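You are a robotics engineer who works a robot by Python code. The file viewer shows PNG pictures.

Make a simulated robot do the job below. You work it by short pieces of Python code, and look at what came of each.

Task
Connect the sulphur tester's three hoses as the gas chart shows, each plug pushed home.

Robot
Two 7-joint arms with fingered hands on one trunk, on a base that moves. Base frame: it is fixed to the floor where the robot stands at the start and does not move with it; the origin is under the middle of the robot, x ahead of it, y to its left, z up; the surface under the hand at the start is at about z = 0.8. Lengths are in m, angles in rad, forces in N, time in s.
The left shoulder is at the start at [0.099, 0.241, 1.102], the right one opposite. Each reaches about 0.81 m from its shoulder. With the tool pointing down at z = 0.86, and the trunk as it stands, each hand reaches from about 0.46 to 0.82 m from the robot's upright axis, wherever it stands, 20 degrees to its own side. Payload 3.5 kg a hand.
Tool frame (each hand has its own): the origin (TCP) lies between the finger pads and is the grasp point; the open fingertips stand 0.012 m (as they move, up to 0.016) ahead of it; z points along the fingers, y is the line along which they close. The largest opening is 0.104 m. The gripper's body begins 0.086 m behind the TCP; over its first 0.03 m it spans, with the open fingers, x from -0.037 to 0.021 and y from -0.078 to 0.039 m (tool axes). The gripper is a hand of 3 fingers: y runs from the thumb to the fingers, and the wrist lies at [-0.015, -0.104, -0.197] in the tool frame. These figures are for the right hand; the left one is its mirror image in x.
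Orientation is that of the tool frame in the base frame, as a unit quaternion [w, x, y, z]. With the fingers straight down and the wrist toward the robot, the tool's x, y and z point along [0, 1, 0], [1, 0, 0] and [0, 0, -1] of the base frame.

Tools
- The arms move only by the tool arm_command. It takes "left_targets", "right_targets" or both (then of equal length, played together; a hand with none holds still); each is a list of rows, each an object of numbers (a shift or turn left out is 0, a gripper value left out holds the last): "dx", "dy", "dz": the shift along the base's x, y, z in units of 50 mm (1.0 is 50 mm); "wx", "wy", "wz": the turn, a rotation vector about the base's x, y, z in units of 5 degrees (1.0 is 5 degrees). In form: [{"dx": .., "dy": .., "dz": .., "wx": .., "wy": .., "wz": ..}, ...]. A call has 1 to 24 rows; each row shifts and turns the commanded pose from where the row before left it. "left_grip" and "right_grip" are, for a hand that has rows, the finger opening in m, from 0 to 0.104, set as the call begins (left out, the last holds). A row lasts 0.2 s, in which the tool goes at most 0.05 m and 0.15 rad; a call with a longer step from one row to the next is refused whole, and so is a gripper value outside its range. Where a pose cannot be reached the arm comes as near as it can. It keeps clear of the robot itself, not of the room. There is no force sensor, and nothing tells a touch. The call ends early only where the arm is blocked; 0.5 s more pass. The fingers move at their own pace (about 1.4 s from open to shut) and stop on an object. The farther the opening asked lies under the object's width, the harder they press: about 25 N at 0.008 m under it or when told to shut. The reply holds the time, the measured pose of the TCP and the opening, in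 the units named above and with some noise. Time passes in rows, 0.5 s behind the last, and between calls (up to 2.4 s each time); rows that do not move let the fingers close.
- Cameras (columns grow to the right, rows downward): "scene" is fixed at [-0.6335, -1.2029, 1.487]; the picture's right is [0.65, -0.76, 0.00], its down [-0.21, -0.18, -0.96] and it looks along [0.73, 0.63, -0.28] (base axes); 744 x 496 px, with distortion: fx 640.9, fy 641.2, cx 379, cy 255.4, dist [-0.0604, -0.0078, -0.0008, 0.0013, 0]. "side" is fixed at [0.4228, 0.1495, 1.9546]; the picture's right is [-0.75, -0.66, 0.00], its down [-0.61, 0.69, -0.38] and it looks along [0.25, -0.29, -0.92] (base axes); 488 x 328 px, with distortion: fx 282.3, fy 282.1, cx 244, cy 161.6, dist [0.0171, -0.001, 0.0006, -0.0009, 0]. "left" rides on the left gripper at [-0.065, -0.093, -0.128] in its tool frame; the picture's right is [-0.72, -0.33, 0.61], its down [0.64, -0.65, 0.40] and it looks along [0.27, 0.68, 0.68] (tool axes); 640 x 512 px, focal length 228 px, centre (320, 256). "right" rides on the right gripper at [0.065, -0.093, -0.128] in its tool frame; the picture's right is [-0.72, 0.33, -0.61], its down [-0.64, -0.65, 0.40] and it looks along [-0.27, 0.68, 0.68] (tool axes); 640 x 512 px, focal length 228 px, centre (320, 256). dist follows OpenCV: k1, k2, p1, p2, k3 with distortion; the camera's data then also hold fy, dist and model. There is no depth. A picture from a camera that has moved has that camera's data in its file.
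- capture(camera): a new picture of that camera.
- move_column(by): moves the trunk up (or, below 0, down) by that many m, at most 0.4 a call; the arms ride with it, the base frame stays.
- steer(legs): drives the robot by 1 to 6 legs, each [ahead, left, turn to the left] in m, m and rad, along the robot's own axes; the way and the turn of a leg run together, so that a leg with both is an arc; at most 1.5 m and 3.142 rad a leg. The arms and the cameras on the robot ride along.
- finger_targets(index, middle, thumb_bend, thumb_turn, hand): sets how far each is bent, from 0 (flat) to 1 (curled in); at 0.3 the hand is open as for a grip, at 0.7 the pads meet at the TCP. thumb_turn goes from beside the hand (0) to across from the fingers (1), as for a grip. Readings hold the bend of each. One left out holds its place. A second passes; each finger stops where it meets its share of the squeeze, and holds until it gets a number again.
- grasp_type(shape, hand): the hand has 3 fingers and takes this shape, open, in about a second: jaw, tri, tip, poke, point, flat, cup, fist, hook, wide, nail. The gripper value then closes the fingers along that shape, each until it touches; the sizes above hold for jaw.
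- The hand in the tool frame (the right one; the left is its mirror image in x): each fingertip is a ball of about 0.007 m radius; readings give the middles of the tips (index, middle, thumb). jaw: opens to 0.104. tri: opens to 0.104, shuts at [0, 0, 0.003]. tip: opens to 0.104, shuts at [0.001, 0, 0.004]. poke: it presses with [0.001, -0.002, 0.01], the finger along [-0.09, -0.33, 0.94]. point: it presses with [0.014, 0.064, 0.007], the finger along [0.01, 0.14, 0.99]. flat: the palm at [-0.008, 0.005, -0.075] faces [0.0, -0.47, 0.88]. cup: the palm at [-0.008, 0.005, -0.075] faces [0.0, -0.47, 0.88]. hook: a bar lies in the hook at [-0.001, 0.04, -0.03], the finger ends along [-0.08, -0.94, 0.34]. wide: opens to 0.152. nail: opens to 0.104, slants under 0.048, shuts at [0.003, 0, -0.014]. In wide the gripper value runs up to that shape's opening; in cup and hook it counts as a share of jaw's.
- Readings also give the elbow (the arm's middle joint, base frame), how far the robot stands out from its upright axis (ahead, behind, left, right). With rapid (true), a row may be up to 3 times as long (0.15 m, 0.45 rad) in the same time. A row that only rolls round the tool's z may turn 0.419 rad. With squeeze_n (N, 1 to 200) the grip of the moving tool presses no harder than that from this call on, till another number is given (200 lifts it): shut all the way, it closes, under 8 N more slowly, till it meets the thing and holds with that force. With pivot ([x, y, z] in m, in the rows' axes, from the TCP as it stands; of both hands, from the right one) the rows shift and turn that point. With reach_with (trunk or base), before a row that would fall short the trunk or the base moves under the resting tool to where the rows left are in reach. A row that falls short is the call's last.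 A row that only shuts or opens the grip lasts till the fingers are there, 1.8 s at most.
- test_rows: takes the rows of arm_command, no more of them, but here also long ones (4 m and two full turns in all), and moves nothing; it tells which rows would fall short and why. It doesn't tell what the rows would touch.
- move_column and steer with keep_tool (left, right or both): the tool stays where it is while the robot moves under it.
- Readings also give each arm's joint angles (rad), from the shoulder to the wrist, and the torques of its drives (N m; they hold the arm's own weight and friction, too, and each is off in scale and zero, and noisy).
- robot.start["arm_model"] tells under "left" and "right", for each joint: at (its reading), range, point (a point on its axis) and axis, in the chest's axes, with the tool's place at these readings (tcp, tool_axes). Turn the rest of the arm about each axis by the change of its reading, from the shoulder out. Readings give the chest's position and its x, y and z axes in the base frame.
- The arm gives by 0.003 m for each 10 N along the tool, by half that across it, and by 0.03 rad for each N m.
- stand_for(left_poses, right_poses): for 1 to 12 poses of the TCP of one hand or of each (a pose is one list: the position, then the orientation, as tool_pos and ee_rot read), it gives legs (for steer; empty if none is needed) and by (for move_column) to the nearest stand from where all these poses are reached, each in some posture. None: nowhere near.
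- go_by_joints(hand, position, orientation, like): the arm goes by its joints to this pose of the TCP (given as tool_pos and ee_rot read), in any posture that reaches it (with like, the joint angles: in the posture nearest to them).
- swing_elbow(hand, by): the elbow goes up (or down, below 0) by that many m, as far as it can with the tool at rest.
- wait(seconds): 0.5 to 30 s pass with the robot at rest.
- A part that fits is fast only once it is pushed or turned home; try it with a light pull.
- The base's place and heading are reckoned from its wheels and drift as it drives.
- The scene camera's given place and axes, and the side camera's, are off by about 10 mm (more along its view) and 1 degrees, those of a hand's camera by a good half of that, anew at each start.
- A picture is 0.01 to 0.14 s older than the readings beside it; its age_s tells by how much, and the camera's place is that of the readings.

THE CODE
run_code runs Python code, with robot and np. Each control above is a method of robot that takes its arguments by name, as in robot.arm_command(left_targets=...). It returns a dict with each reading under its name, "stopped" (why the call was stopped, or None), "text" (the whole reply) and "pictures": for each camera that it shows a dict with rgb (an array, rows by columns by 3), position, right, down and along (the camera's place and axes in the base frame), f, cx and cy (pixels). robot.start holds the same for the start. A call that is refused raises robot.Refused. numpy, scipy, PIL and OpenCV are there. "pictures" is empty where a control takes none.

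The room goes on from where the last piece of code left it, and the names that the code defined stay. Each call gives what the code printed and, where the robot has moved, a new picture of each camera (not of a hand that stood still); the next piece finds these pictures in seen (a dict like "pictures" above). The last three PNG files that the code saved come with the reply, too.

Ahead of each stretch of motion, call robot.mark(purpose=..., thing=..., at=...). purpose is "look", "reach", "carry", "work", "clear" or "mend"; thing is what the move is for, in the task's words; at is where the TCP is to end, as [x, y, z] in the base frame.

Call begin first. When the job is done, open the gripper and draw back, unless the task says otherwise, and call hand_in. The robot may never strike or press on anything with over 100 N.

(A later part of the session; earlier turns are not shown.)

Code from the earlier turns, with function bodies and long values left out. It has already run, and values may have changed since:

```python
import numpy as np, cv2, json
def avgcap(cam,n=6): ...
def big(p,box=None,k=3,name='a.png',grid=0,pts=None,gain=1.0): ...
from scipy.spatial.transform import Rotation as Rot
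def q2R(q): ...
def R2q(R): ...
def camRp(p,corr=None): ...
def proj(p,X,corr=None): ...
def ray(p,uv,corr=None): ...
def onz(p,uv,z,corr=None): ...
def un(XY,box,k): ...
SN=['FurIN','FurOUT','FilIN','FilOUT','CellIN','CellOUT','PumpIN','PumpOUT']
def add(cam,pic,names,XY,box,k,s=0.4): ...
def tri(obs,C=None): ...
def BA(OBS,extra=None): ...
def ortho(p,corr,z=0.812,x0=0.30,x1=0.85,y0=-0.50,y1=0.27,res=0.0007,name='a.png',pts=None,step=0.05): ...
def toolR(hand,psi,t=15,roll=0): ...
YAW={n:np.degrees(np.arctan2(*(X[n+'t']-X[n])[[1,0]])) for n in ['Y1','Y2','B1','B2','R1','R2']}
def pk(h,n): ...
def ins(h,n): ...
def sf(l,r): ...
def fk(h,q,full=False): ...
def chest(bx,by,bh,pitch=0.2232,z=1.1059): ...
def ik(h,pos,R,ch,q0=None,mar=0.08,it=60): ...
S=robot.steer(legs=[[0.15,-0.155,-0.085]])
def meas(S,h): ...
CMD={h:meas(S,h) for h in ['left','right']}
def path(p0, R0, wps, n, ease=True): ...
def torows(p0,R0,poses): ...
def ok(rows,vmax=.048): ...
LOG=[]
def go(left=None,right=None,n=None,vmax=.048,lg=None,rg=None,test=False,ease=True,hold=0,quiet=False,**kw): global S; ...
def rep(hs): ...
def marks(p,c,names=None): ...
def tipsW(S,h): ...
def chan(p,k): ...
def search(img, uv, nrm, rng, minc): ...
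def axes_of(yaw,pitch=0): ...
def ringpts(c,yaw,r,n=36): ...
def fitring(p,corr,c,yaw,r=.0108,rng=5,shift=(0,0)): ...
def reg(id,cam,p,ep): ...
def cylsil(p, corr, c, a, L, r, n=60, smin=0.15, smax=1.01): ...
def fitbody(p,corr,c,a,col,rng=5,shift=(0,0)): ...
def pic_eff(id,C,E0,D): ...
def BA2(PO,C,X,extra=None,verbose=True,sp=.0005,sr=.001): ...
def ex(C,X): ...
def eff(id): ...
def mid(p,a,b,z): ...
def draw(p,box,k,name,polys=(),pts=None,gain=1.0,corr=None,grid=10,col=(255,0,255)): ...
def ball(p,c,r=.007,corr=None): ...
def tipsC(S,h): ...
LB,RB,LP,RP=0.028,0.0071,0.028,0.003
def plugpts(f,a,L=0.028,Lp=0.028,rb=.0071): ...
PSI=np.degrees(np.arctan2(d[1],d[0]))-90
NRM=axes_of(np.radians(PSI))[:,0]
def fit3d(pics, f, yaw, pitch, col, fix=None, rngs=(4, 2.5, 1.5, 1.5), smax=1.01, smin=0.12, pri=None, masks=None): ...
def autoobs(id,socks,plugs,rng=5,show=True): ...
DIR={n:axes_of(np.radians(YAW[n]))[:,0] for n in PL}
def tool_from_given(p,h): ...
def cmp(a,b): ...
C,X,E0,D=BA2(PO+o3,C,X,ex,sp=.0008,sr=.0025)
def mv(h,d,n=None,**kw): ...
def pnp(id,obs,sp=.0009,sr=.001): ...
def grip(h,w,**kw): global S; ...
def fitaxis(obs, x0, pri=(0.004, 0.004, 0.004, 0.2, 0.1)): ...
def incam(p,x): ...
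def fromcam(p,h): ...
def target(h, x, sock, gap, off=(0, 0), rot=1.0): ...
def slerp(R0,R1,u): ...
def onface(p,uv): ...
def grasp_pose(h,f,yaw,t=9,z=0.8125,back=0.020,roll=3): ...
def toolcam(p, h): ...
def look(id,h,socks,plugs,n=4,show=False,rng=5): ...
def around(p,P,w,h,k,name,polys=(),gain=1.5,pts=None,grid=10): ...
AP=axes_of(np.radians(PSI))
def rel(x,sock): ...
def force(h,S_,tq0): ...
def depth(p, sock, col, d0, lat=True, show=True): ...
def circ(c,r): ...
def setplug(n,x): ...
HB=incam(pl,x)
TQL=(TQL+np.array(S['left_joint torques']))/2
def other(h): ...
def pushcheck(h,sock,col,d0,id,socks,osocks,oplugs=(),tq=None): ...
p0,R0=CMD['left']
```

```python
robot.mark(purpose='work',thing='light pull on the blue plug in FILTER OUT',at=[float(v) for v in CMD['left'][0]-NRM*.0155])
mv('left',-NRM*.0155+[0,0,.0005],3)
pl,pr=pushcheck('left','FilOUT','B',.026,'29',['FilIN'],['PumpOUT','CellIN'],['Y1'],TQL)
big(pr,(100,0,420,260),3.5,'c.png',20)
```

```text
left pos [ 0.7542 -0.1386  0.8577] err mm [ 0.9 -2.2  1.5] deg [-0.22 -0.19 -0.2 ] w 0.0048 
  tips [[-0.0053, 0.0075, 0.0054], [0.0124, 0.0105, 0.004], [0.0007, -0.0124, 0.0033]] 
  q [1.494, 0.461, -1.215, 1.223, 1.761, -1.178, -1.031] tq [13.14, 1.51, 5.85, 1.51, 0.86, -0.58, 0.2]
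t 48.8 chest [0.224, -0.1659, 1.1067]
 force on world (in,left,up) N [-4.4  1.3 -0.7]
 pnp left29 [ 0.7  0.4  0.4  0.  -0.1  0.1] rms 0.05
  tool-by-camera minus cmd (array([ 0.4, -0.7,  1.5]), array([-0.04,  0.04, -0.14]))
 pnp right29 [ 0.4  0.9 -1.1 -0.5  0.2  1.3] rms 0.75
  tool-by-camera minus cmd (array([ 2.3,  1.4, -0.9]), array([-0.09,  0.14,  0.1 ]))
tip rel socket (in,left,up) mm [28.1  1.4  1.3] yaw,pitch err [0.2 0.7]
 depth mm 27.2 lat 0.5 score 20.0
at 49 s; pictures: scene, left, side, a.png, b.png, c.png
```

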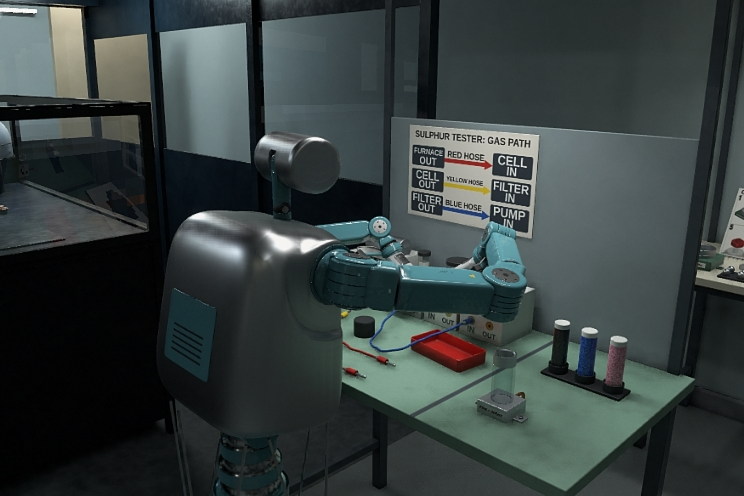

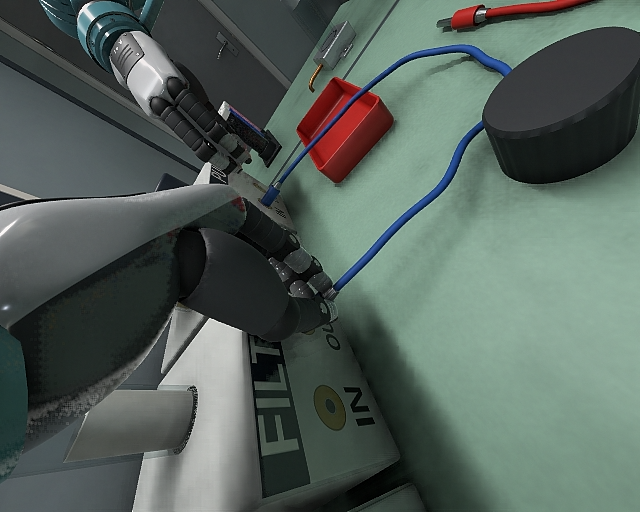

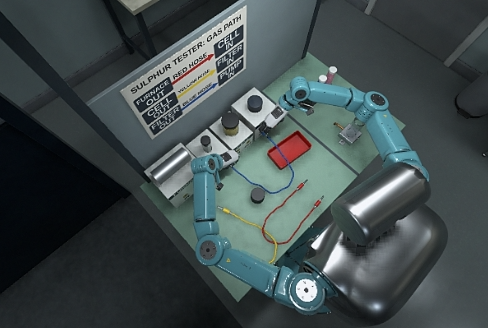

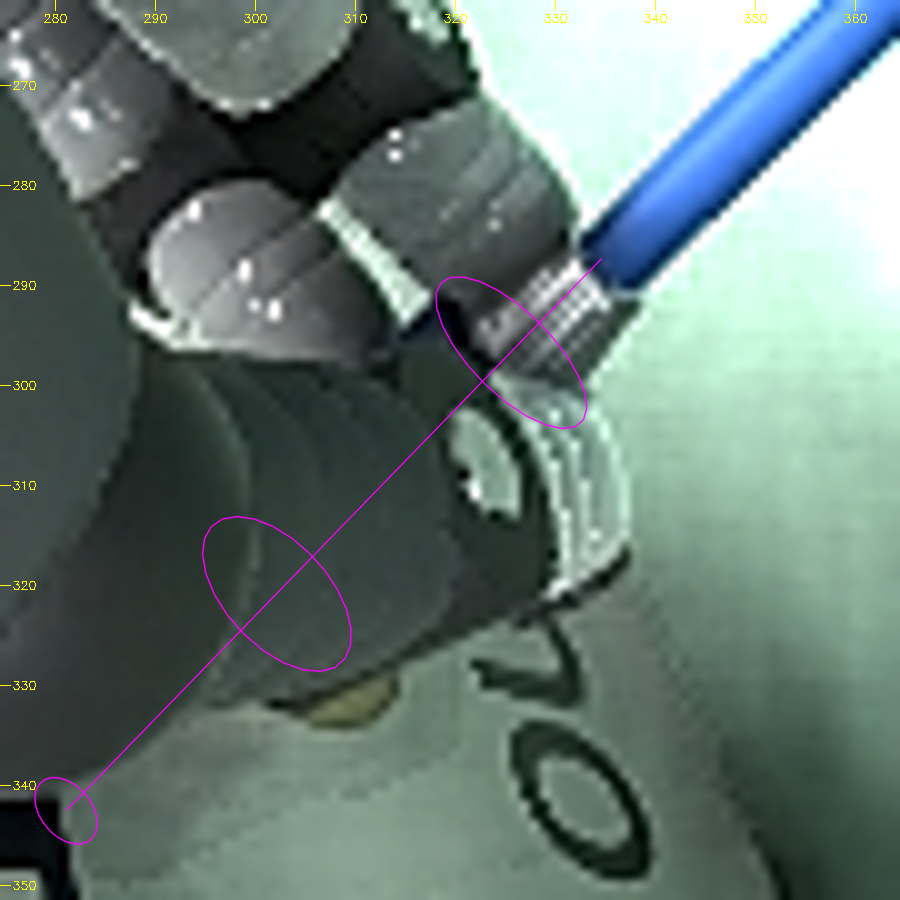

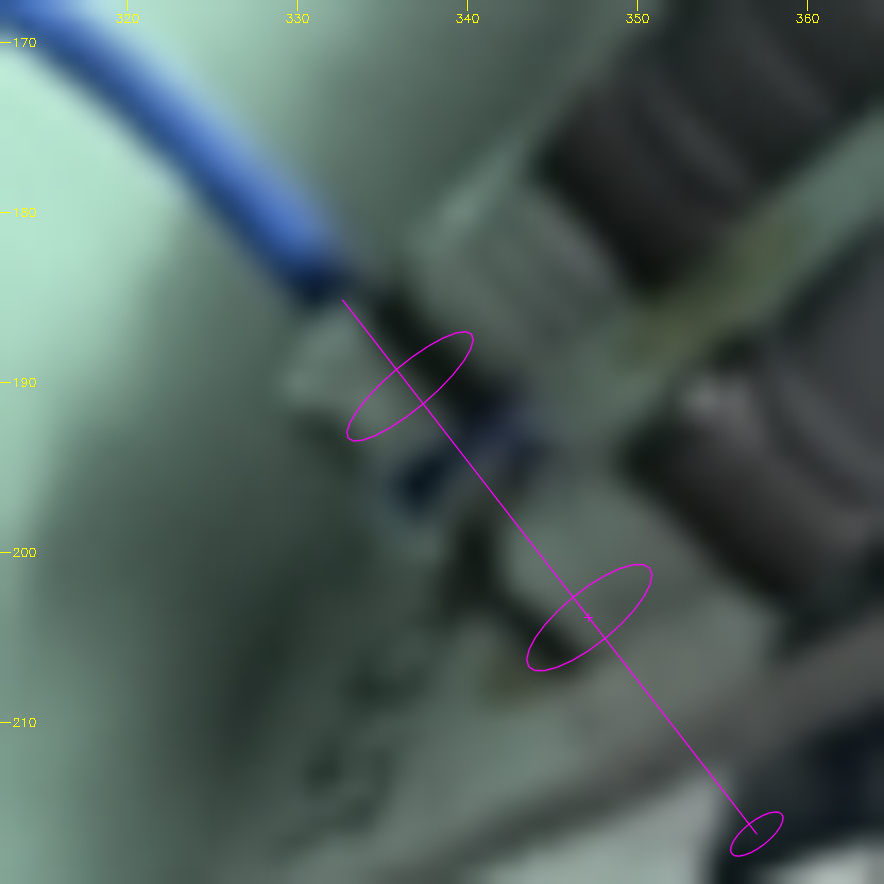

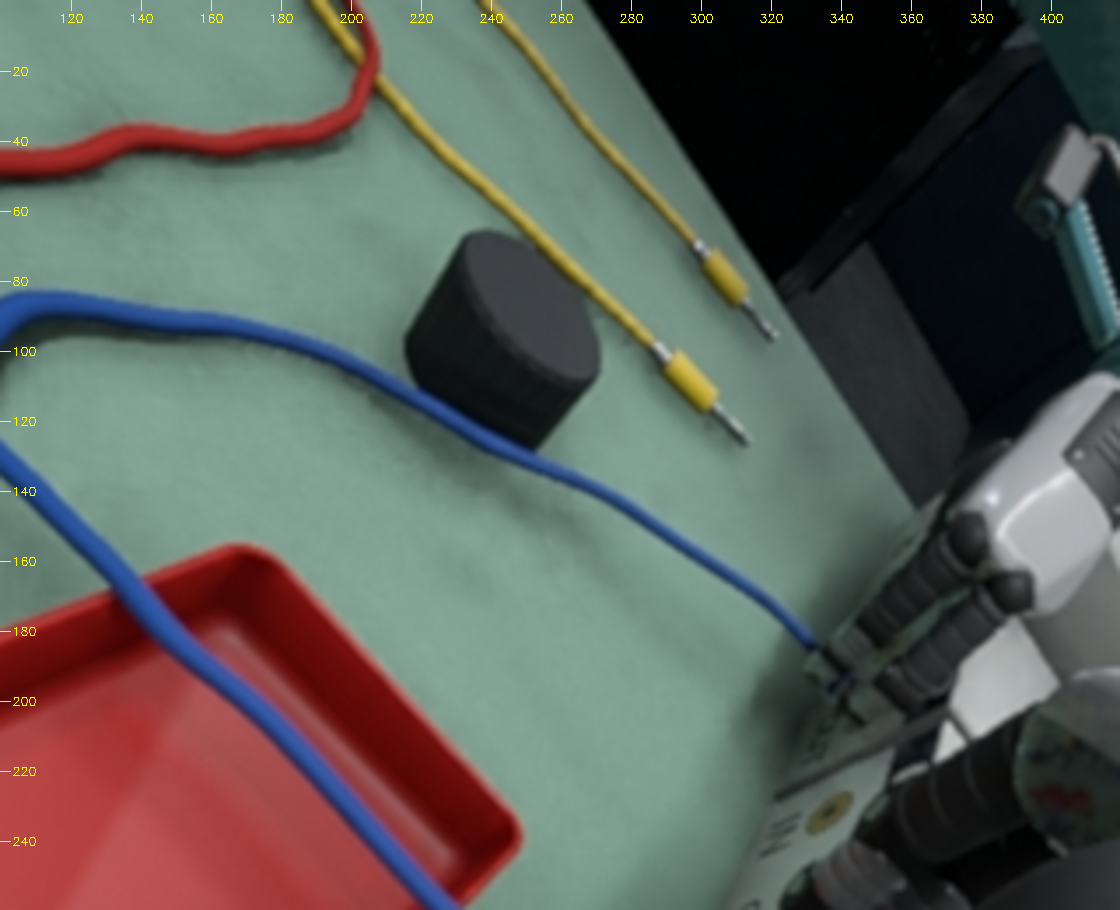

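```python
robot.mark(purpose='clear',thing='blue hose plug in FILTER OUT',at=[0.73,-0.13,0.90])
grip('left',0.028)
gp=grasp_pose('right',X['Y2f'],YAW['Y2'],z=.8130,back=.0263)
robot.mark(purpose='reach',thing='yellow hose plug',at=[float(v) for v in gp[0]])
p0,R0=CMD['left']; RL=toolR('left',26,9,-3)
wl=[(p0+[-.004,0,.03],R0),(np.array([.715,-.09,.915]),slerp(R0,RL,.15)),(np.array([.64,.08,.925]),slerp(R0,RL,.7)),(np.array([.605,.165,.905]),RL)]
p1,R1=CMD['right']
wr=[(np.array([.70,-.335,.925]),slerp(R1,gp[1],.1)),(np.array([.66,-.17,.93]),slerp(R1,gp[1],.5)),(gp[0]+[0,-.02,.085],gp[1]),(gp[0]+[0,0,.045],gp[1])]
go(wl,wr,n=13,test=True)
PPl=path(*CMD['left'],wl,13); PPr=path(*CMD['right'],wr,13); print([round(float(np.linalg.norm(a[0]-b[0])),3) for a,b in zip(PPl,PPr)])
```

```text
left pos [ 0.7523 -0.1361  0.8564] err mm [-1.   0.3  0.2] deg [ 0.02  0.02 -0.08] w 0.0281 
  tips [[-0.0062, 0.0204, 0.004], [0.011, 0.0213, 0.0041], [-0.0005, -0.0225, 0.0029]] 
  q [1.492, 0.464, -1.216, 1.227, 1.761, -1.18, -1.028] tq [14.89, 1.04, 6.86, 1.08, 0.53, 0.35, -0.01]
t 49.8 chest [0.2235, -0.1656, 1.1067]
13 every row is in reach
left fingertips at the last pose, as now bent (base frame): [[0.608, 0.144, 0.901], [0.623, 0.152, 0.904], [0.595, 0.186, 0.901]]
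right fingertips at the last pose, as now bent (base frame): [[0.617, 0.03, 0.854], [0.634, 0.034, 0.856], [0.634, -0.013, 0.853]]
[0.218, 0.202, 0.192, 0.184, 0.172, 0.162, 0.156, 0.147, 0.139, 0.137, 0.141, 0.153, 0.165]
at 50 s; pictures: scene, left, side
```

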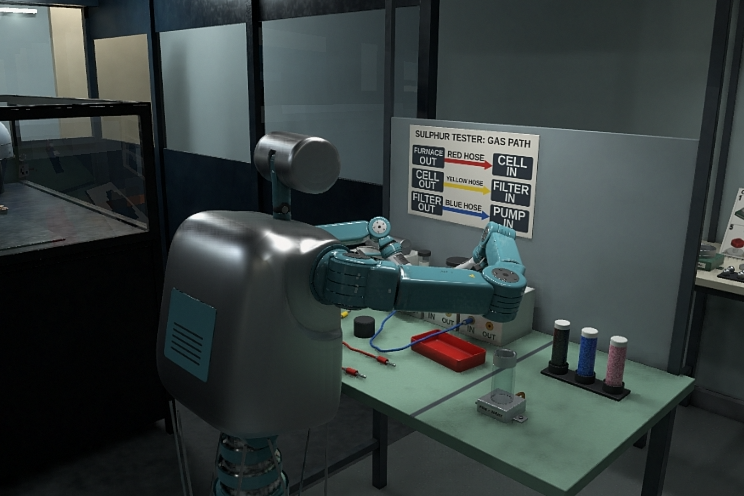

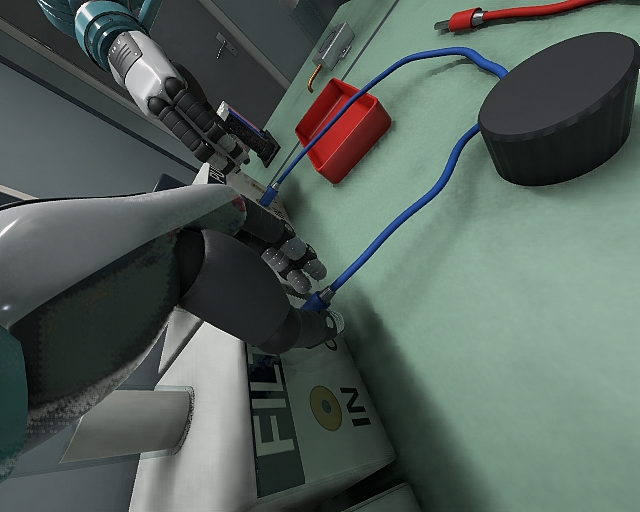

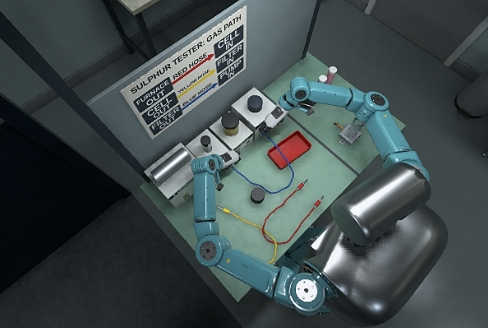

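```python
def play(PP,lg=None,rg=None,quiet=False,**kw):
    global S
    a={h+'_targets':torows(*CMD[h],PP[h]) for h in PP}
    assert all(ok(r,.0495) for r in a.values())
    if lg is not None: a['left_grip']=lg
    if rg is not None: a['right_grip']=rg
    S=robot.arm_command(**a,**kw)
    for h in PP: CMD[h]=PP[h][-1]
    LOG.append((dict(CMD),{k:v for k,v in S.items() if k!='pictures'}))
    if S['stopped']: print('STOPPED',S['stopped'],S['text'])
    if not quiet: rep(list(PP))
play({'left':PPl+[PPl[-1]]*2,'right':[CMD['right']]*2+PPr},rg=0.027)
pl=look('left30','left',['FurIN','FurOUT'],['Y1','Y2'],show=True)
pr=look('right30','right',['FilIN','CellIN','FurOUT'],['Y1','Y2'],show=True)
big(pl,None,2,'a.png',50,marks(pl,'left',SN) if False else [proj(pl,X[n]) for n in SN])
pp=plugpts(X['Y2f'],DIR['Y2'])
around(pr,X['Y2f'],60,60,8,'b.png',pp)
```

```text
left pos [0.6051 0.166  0.9057] err mm [0.1 1.  0.7] deg [ 0.11 -0.05 -0.02] w 0.0282 
  tips [[-0.0062, 0.0204, 0.004], [0.011, 0.0213, 0.0041], [-0.0005, -0.0225, 0.0029]] 
  q [1.319, 1.709, -1.155, 2.119, 1.944, -0.855, -0.794] tq [5.05, 4.6, 6.93, -0.91, 0.37, 0.43, 0.02]
right pos [0.6294 0.0091 0.857 ] err mm [ 1.5  0.1 -1. ] deg [ 0.08 -0.15  0.24] w 0.0252 
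  tips [[0.0053, 0.0209, 0.0056], [-0.0104, 0.0213, 0.0035], [0.0003, -0.0214, 0.0036]] 
  q [1.609, -0.166, -1.497, 1.14, 1.693, -0.944, -0.766] tq [10.9, -1.68, 5.52, 1.28, 0.34, 0.47, -0.1]
t 53.6 chest [0.2237, -0.1657, 1.1065]
  left30 Y1 [364.5 293.5] 1.00 0.09 [-0.02  0.35 -0.    0.13]
  left30 Y2 [346.  217.1] 1.00 0.08 [-0.02  0.6   0.01  0.15]
 pnp left30 [-0.4 -0.2  0.4 -0.2  0.  -0.2] rms 0.36
  tool-by-camera minus cmd (array([-0.3,  1. ,  0.9]), array([ 0.12,  0.11, -0.04]))
  right30 FurOUT [412.8 439. ] 1.00 0.06 [1.5 1.3]
  right30 Y1 [311.9 219.6] 0.91 0.16 [-24.3  -32.4   -0.06  -3.3 ]
  right30 Y2 [297.7 329.1] 0.69 0.19 [1.35 1.87 0.01 0.14]
 pnp right30 [ 3.1  2.9 -3.1  0.4  0.3 -1.2] rms 63.21
  tool-by-camera minus cmd (array([ 5.3,  5. , -4.1]), array([ 0.06, -0.05,  0.19]))
at 54 s; pictures: scene, right, left, side, a.png, b.png
```

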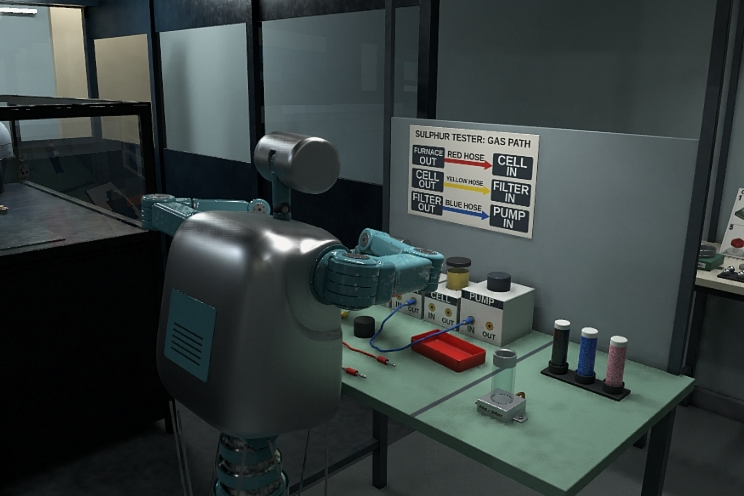

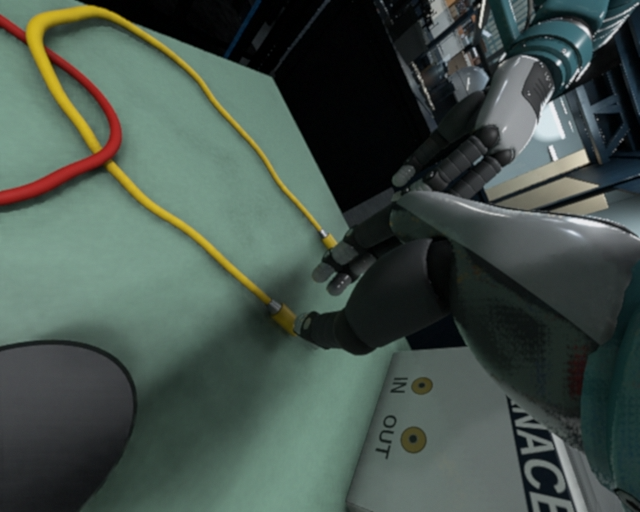

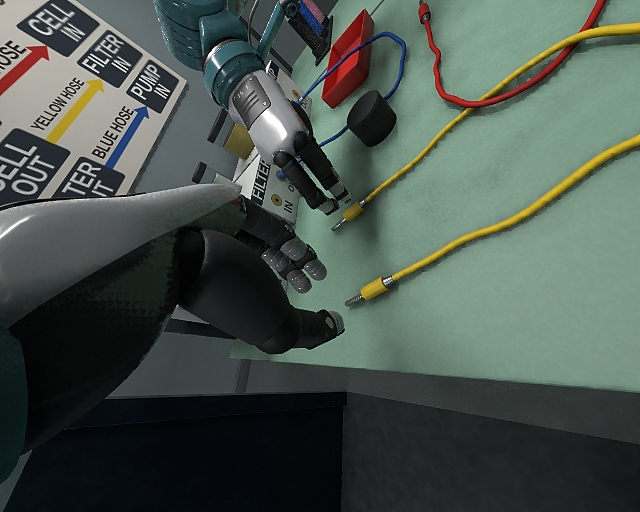

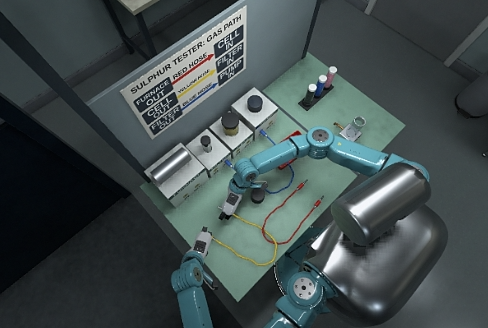

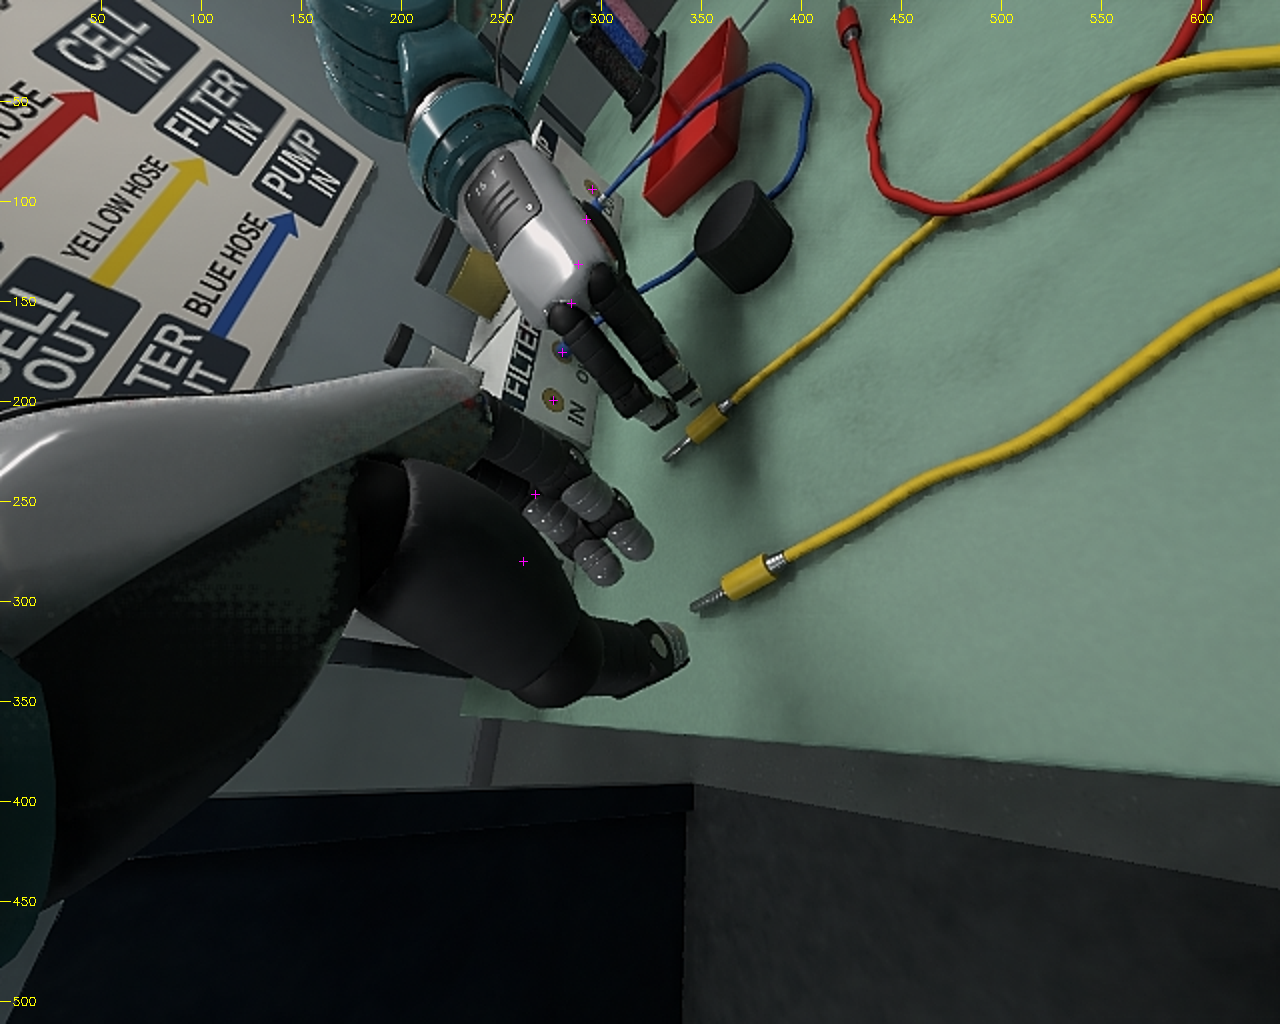

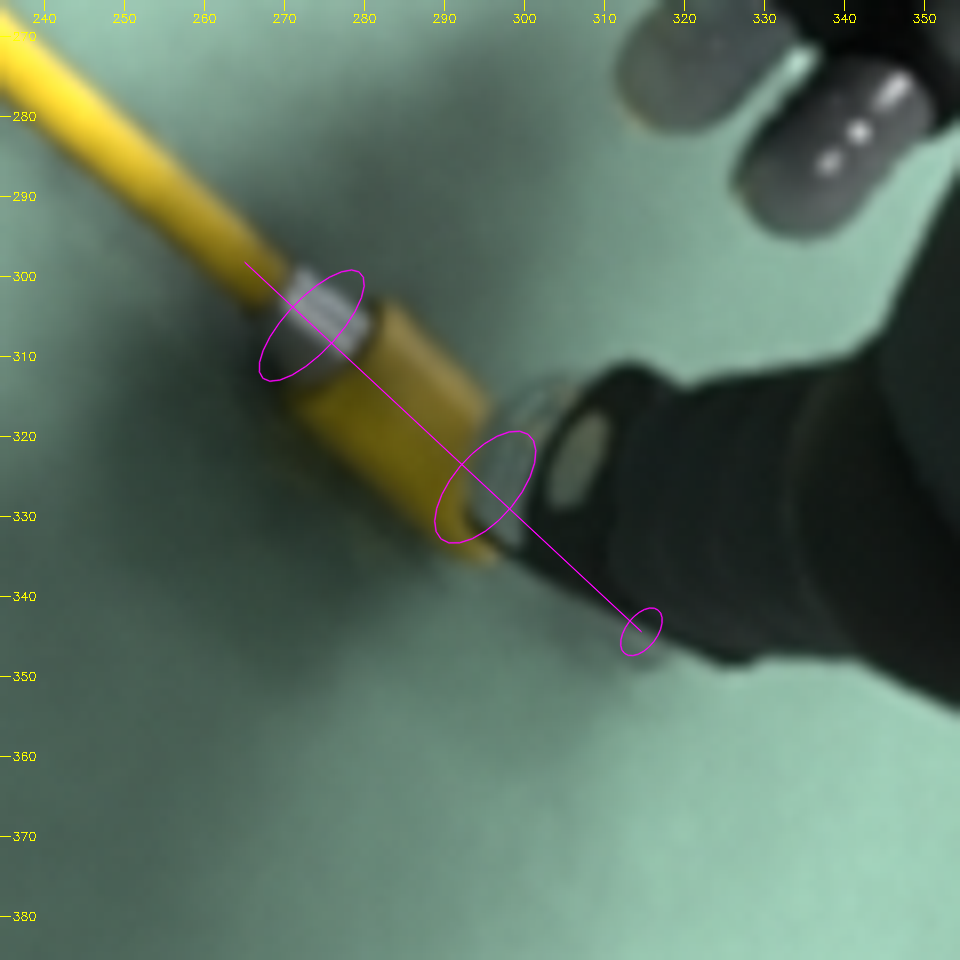

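```python
_auto=autoobs
def autoobs(id,socks,plugs,rng=5,show=True):
    p=eff(id); return [o for o in _auto(id,socks,plugs,rng,show) if np.linalg.norm(proj(p,X[o[1]])-o[2])<5]
TQR=np.array(S['right_joint torques'])
gp=grasp_pose('right',X['Y2f'],YAW['Y2'],z=.8128,back=.0263)
go(right=[gp],n=4); force('right',S,TQR)
pr=look('right31','right',['FurIN','FurOUT'],[],show=True)
pp=plugpts(X['Y2f'],DIR['Y2'])
draw(pr,(270,255,365,355),9,'a.png',pp,gain=1.8)
```

```text
right pos [0.6297 0.0103 0.8151] err mm [1.8 1.3 2.3] deg [ 0.09 -0.26  0.23] w 0.0253 
  tips [[0.0053, 0.0209, 0.0056], [-0.0104, 0.0213, 0.0035], [0.0003, -0.0214, 0.0036]] 
  q [1.536, -0.18, -1.546, 1.091, 1.681, -0.887, -0.826] tq [9.19, -1.92, 3.28, 1.13, -0.03, 0.25, -0.09]
t 54.8 chest [0.2247, -0.1661, 1.1065]
 force on world (in,left,up) N [ 0.2  1.9 -6.2]
  right31 FurIN [463.7 387.1] 1.00 0.08 [1.7 0.7]
  right31 FurOUT [465.1 448.9] 1.00 0.11 [2.  1.6]
 pnp right31 [ 0.1  0.9 -1.3 -0.3  0.3  0. ] rms 0.5
  tool-by-camera minus cmd (array([1. , 3.2, 0.7]), array([ 0.02, -0.02,  0.29]))
at 55 s; pictures: scene, right, side, a.png
```

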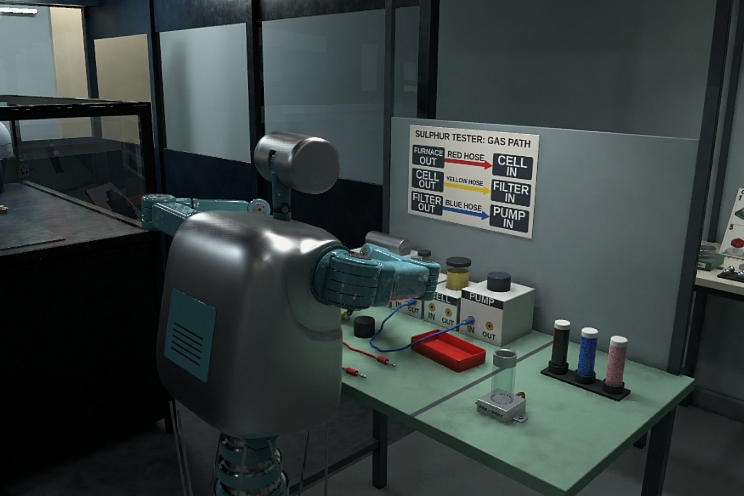

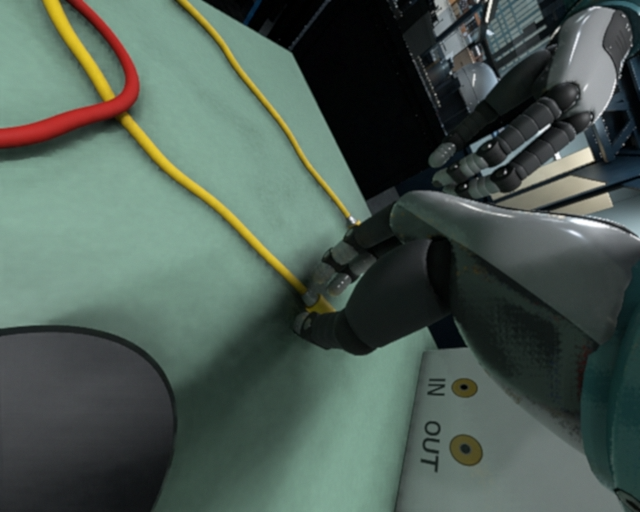

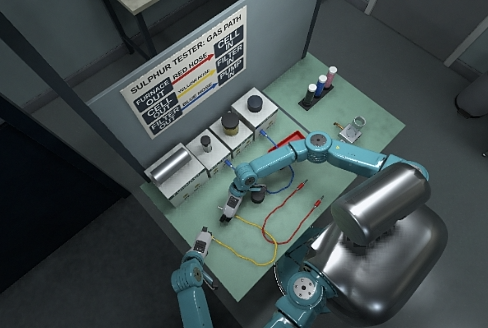

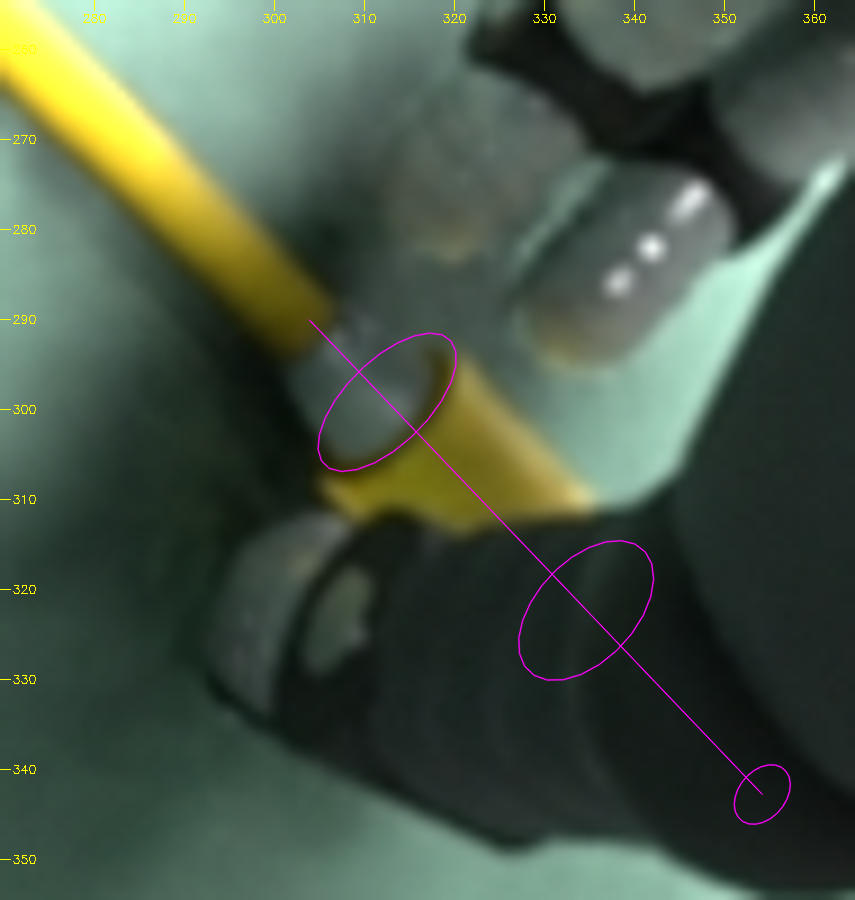

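```python
grip('right',0.0,squeeze_n=9)
t=np.array(S['right_fingertips']); print('c2c',t[:2,1]-t[2,1])
robot.mark(purpose='carry',thing='yellow hose plug to CELL OUT',at=[0.704,-0.262,0.857])
mv('right',[-.003,0,.036],4)
pr=look('right32','right',['FurIN','FurOUT'],[])
pl=look('left32','left',['FilIN','PumpOUT'],['Y1'],n=6,show=True)
draw(pr,(280,265,370,360),10,'a.png',[],gain=1.8,grid=5)
around(pl,X['Y2f']+[-.003,0,.034],32,32,14,'b.png',[],grid=5)
```

```text
right pos [0.6279 0.0095 0.8134] err mm [0.  0.5 0.6] deg [ 0.09 -0.26  0.23] w 0.0081 
  tips [[0.0054, 0.0063, 0.0035], [-0.0109, 0.0097, 0.0035], [-0.0012, -0.0138, 0.0024]] 
  q [1.536, -0.18, -1.546, 1.091, 1.681, -0.885, -0.827] tq [9.48, -1.27, 3.59, 1.74, 0.07, 0.24, -0.03]
t 56.3 chest [0.225, -0.1659, 1.1064]
c2c [0.0201 0.0235]
right pos [0.6255 0.0102 0.8488] err mm [0.6 1.2 0. ] deg [ 0.08 -0.15  0.24] w 0.0079 
  tips [[0.0054, 0.0063, 0.0035], [-0.0109, 0.0097, 0.0035], [-0.0003, -0.0152, 0.0035]] 
  q [1.593, -0.162, -1.511, 1.154, 1.679, -0.927, -0.757] tq [11.74, -1.08, 5.87, 1.54, 0.29, 0.5, -0.06]
t 57.5 chest [0.2252, -0.1657, 1.1063]
 pnp right32 [-1.   2.6 -0.7  0.2  0.3  0.5] rms 0.29
  tool-by-camera minus cmd (array([ 0.8,  3.4, -1.8]), array([-0.12, -0.  ,  0.22]))
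  left32 FilIN [276.2 199.9] 1.00 0.12 [0.2 0.2]
  left32 PumpOUT [295.7  94.2] 1.00 0.50 [0.2 0.3]
  left32 Y1 [364.4 293.9] 1.00 0.09 [-0.01  0.56 -0.    0.15]
 pnp left32 [-0.1 -0.4  0.2 -0.4 -0.1  0.4] rms 0.39
  tool-by-camera minus cmd (array([-0.3,  0.7,  0.8]), array([ 0.1 ,  0.11, -0.  ]))
at 58 s; pictures: scene, right, side, a.png, b.png
```

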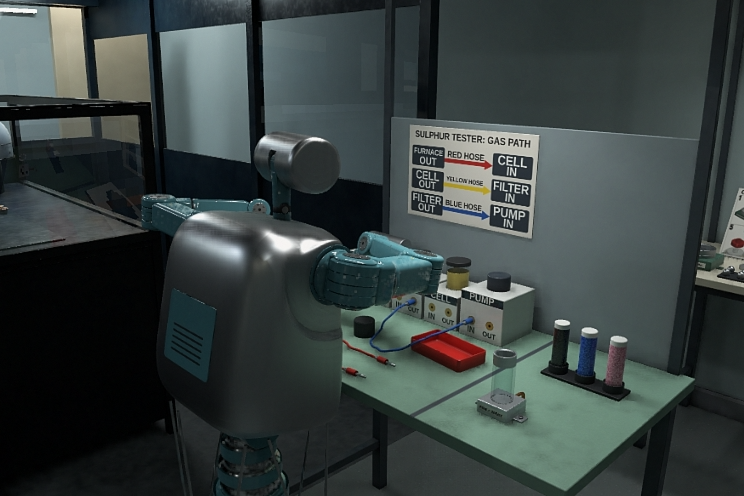

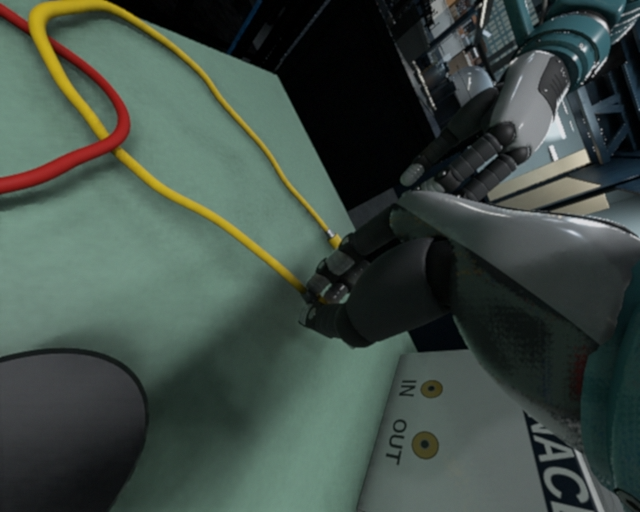

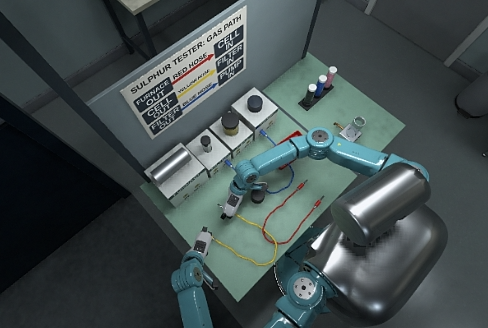

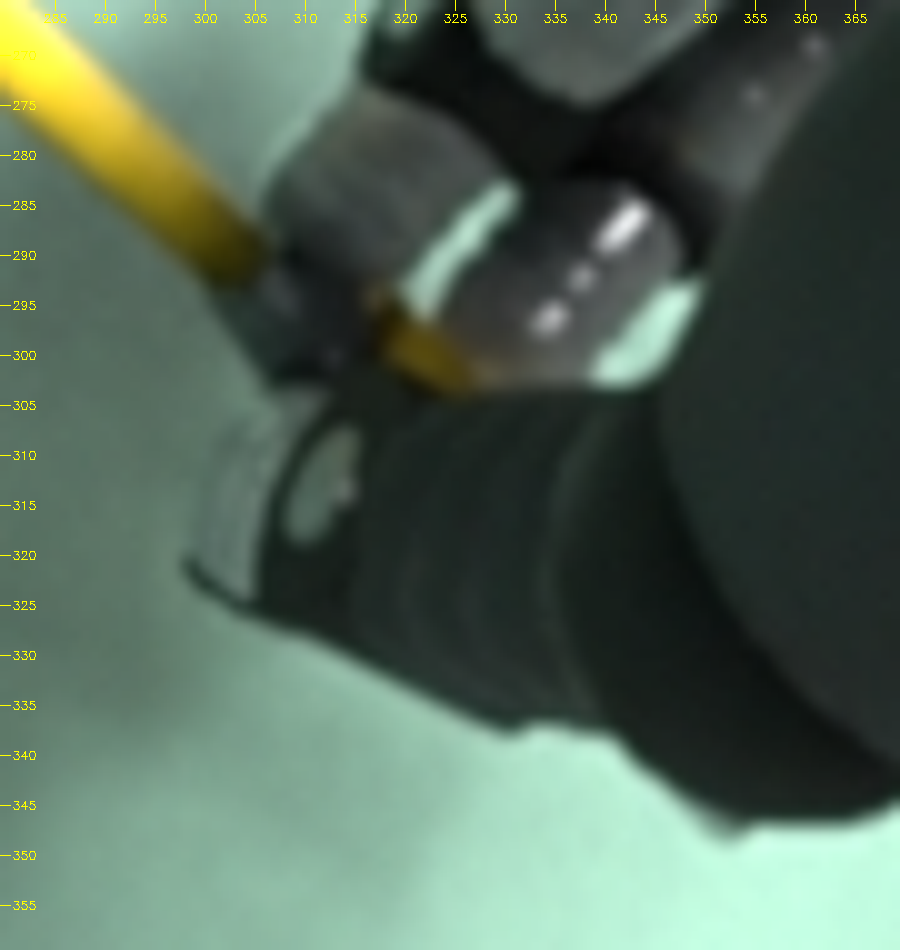

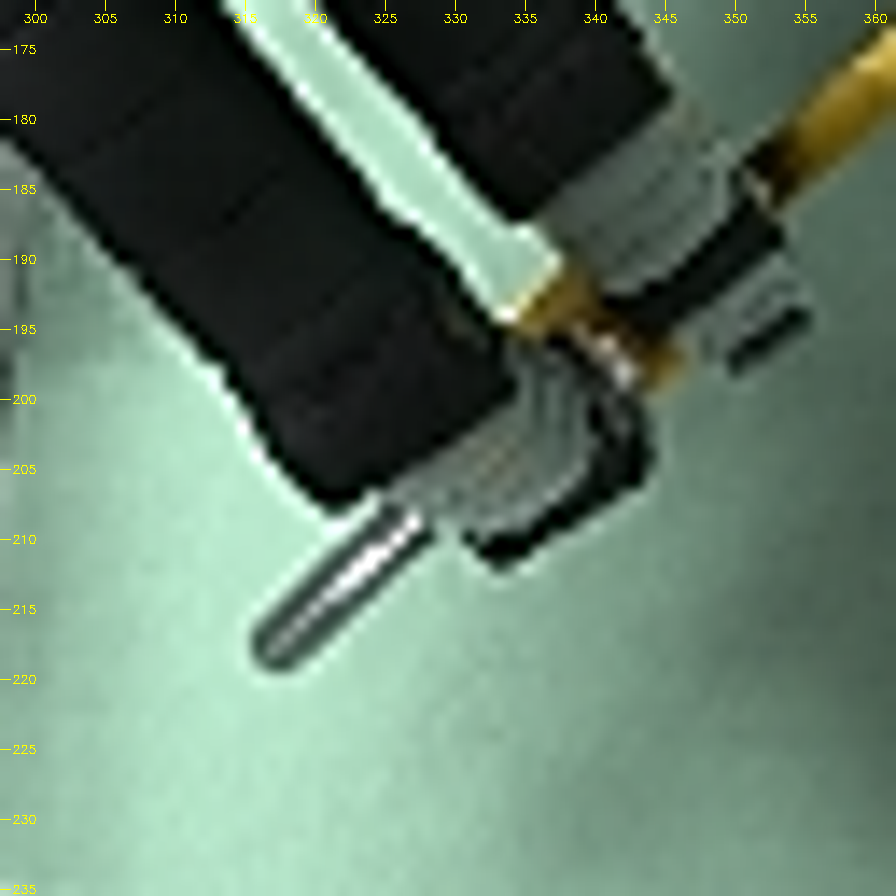

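```python
x=fitaxis([(pr,LP,(353.5,345),.6,1.5),(pr,-.038,(303.8,290.5),.5,1),(pl,LP,(317.0,217.7),.25,.5),(pl,.008,(326.5,209.2),.3,5),(pl,-.038,(352,184.7),.4,1.5)],np.r_[X['Y2f']+[-.003,0,.034],np.radians([13,0])])
HB=incam(pr,x)
tg=target('right',x,'CellOUT',.011); print(tg[0])
p0,R0=CMD['right']
wps=[(np.array([.605,-.015,.94]),slerp(R0,tg[1],.15)),(np.array([.60,-.10,.985]),slerp(R0,tg[1],.45)),(np.array([.635,-.205,.975]),slerp(R0,tg[1],.8))]
go(right=wps,n=10)
big(avgcap('left',2)[0],(250,0,640,330),3,'a.png',20)
```

```text
front [0.6507 0.0144 0.8478] tip [0.678  0.0203 0.8477] yaw,pitch [12.3 -0.2] sd [0.5 0.3 0.3 0.5 0.5] res [ 0.  -0.1  0.  -0.2 -0.4  0.2  0.8 -0.1 -0.2  0.1]
[ 0.7036 -0.2622  0.8571]
right pos [ 0.6345 -0.2052  0.9735] err mm [-0.5 -0.2 -1.5] deg [ 0.33 -0.04  0.22] w 0.0075 
  tips [[0.006, 0.0075, 0.0041], [-0.0115, 0.0096, 0.0046], [0.0005, -0.0136, 0.0026]] 
  q [1.829, 0.531, -1.405, 1.775, 1.803, -1.044, -0.492] tq [11.7, -0.08, 5.97, 0.12, 0.06, 0.54, -0.03]
t 60.2 chest [0.2246, -0.1653, 1.1064]
at 60 s; pictures: scene, right, side, a.png
```

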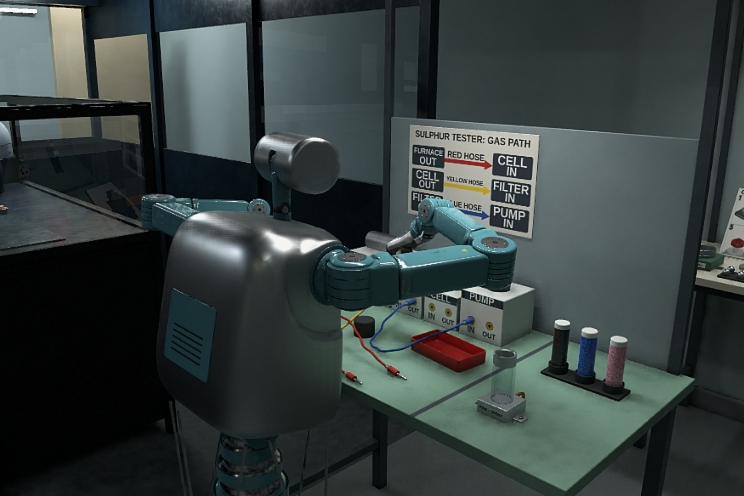

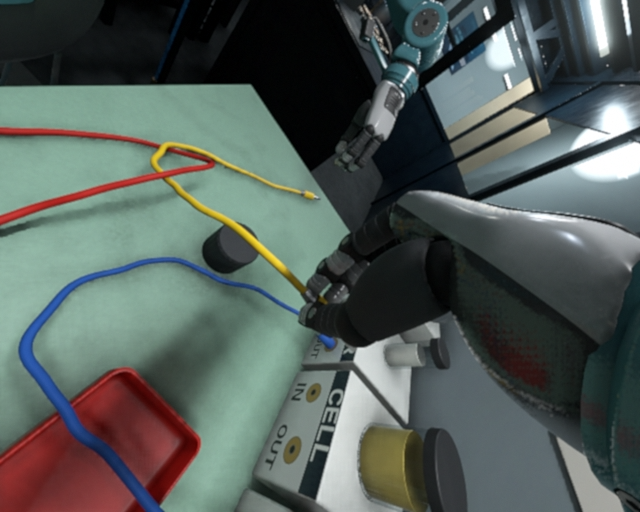

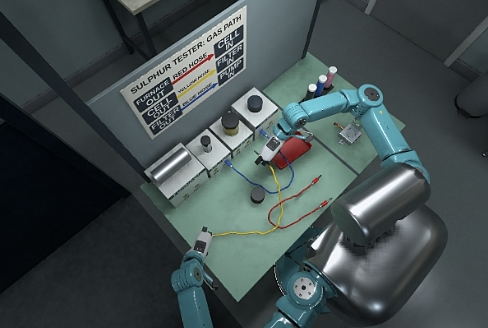

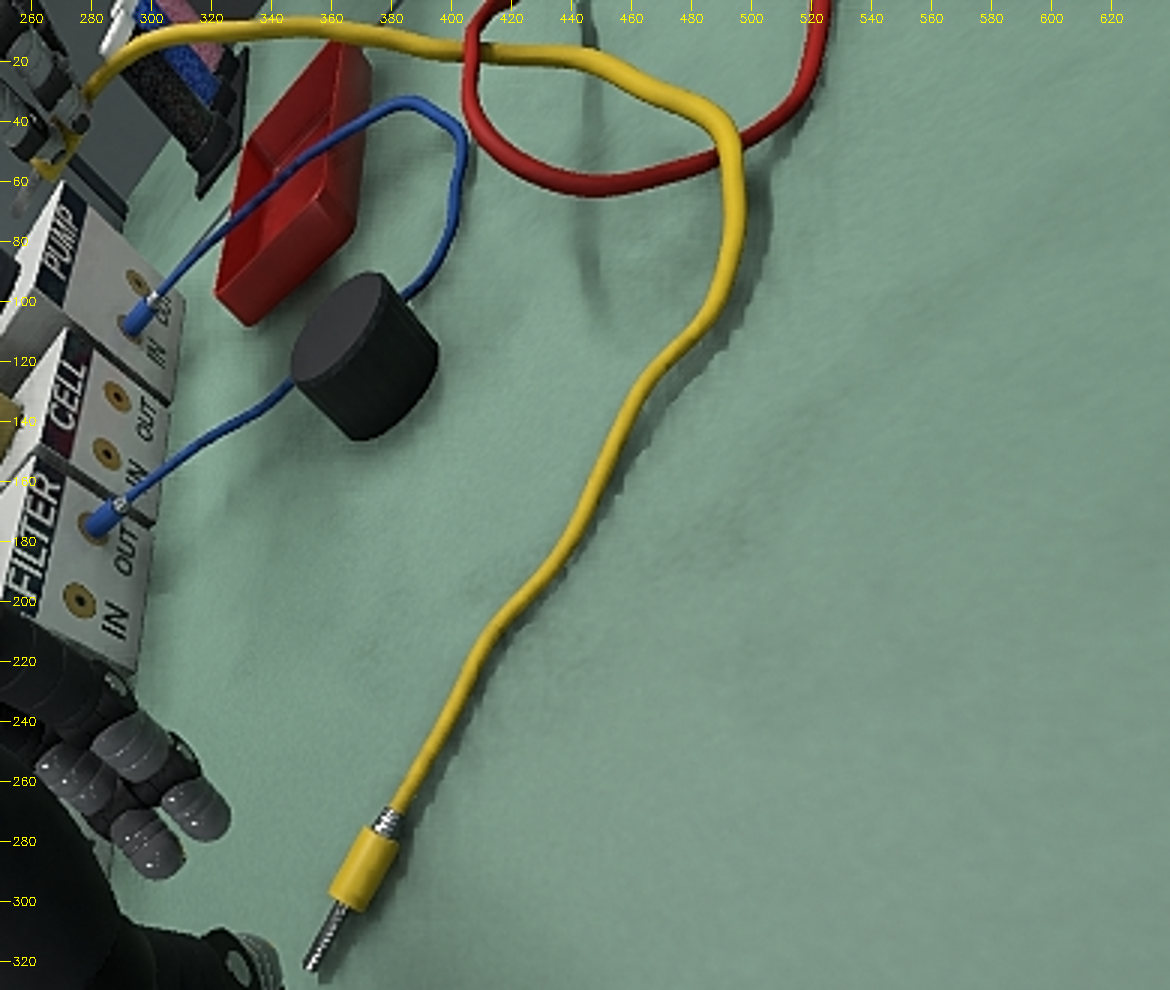

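```python
p0,R0=CMD['right']
go(right=[(np.array([.672,-.25,.925]),slerp(R0,tg[1],.7)),(tg[0]+[-.008,0,.015],tg[1]),tg],n=6)
pr=look('right33','right',['CellOUT','PumpOUT'],[],show=True)
pl=look('left33','left',['FilIN','CellIN','CellOUT'],[],n=8,show=True)
x=fromcam(pr,HB); rel(x,'CellOUT'); pp=plugpts(x[:3],axes_of(*x[3:])[:,0])
draw(pr,(285,275,380,370),10,'a.png',pp+[ringpts(X['CellOUT'],np.radians(PSI),.011)],gain=1.6,grid=5,pts=[X['CellOUT']])
around(pl,x[:3]+NRM*.02,16,16,28,'b.png',pp[2:3],grid=5,pts=[X['CellOUT']])
around(pl,x[:3]+NRM*.02,16,16,28,'c.png',[],grid=5)
```

```text
right pos [ 0.7059 -0.2603  0.8556] err mm [ 2.3  1.9 -1.5] deg [ 0.04 -0.14  0.11] w 0.0075 
  tips [[0.006, 0.0075, 0.0041], [-0.0115, 0.0096, 0.0046], [0.0005, -0.0136, 0.0026]] 
  q [1.606, 0.55, -1.471, 1.497, 1.785, -0.934, -0.838] tq [12.07, 0.93, 5.97, 1.61, 0.21, 0.6, -0.01]
t 61.7 chest [0.225, -0.1673, 1.106]
  right33 CellOUT [360.  354.4] 0.92 0.71 [0.7 1.9]
 pnp right33 [-0.7  1.  -0.3  0.1  0.2  0.2] rms 0.39
  tool-by-camera minus cmd (array([ 0.5,  3.6, -0.6]), array([ 0.14, -0.04,  0.14]))
  left33 FilIN [276.3 199.8] 1.00 0.10 [0.2 0.1]
  left33 CellIN [285.2 150.8] 1.00 0.20 [0.2 0.1]
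  left33 CellOUT [288.6 131.8] 1.00 0.23 [0.1 0.2]
 pnp left33 [ 0.   0.1  0.4  0.1 -0.2 -0.2] rms 0.36
  tool-by-camera minus cmd (array([-0.1,  1.2,  1. ]), array([ 0.14,  0.09, -0.04]))
tip rel socket (in,left,up) mm [-12.3   0.5   1.2] yaw,pitch err [-0.1  0.1]
at 62 s; pictures: scene, right, side, a.png, b.png, c.png
```

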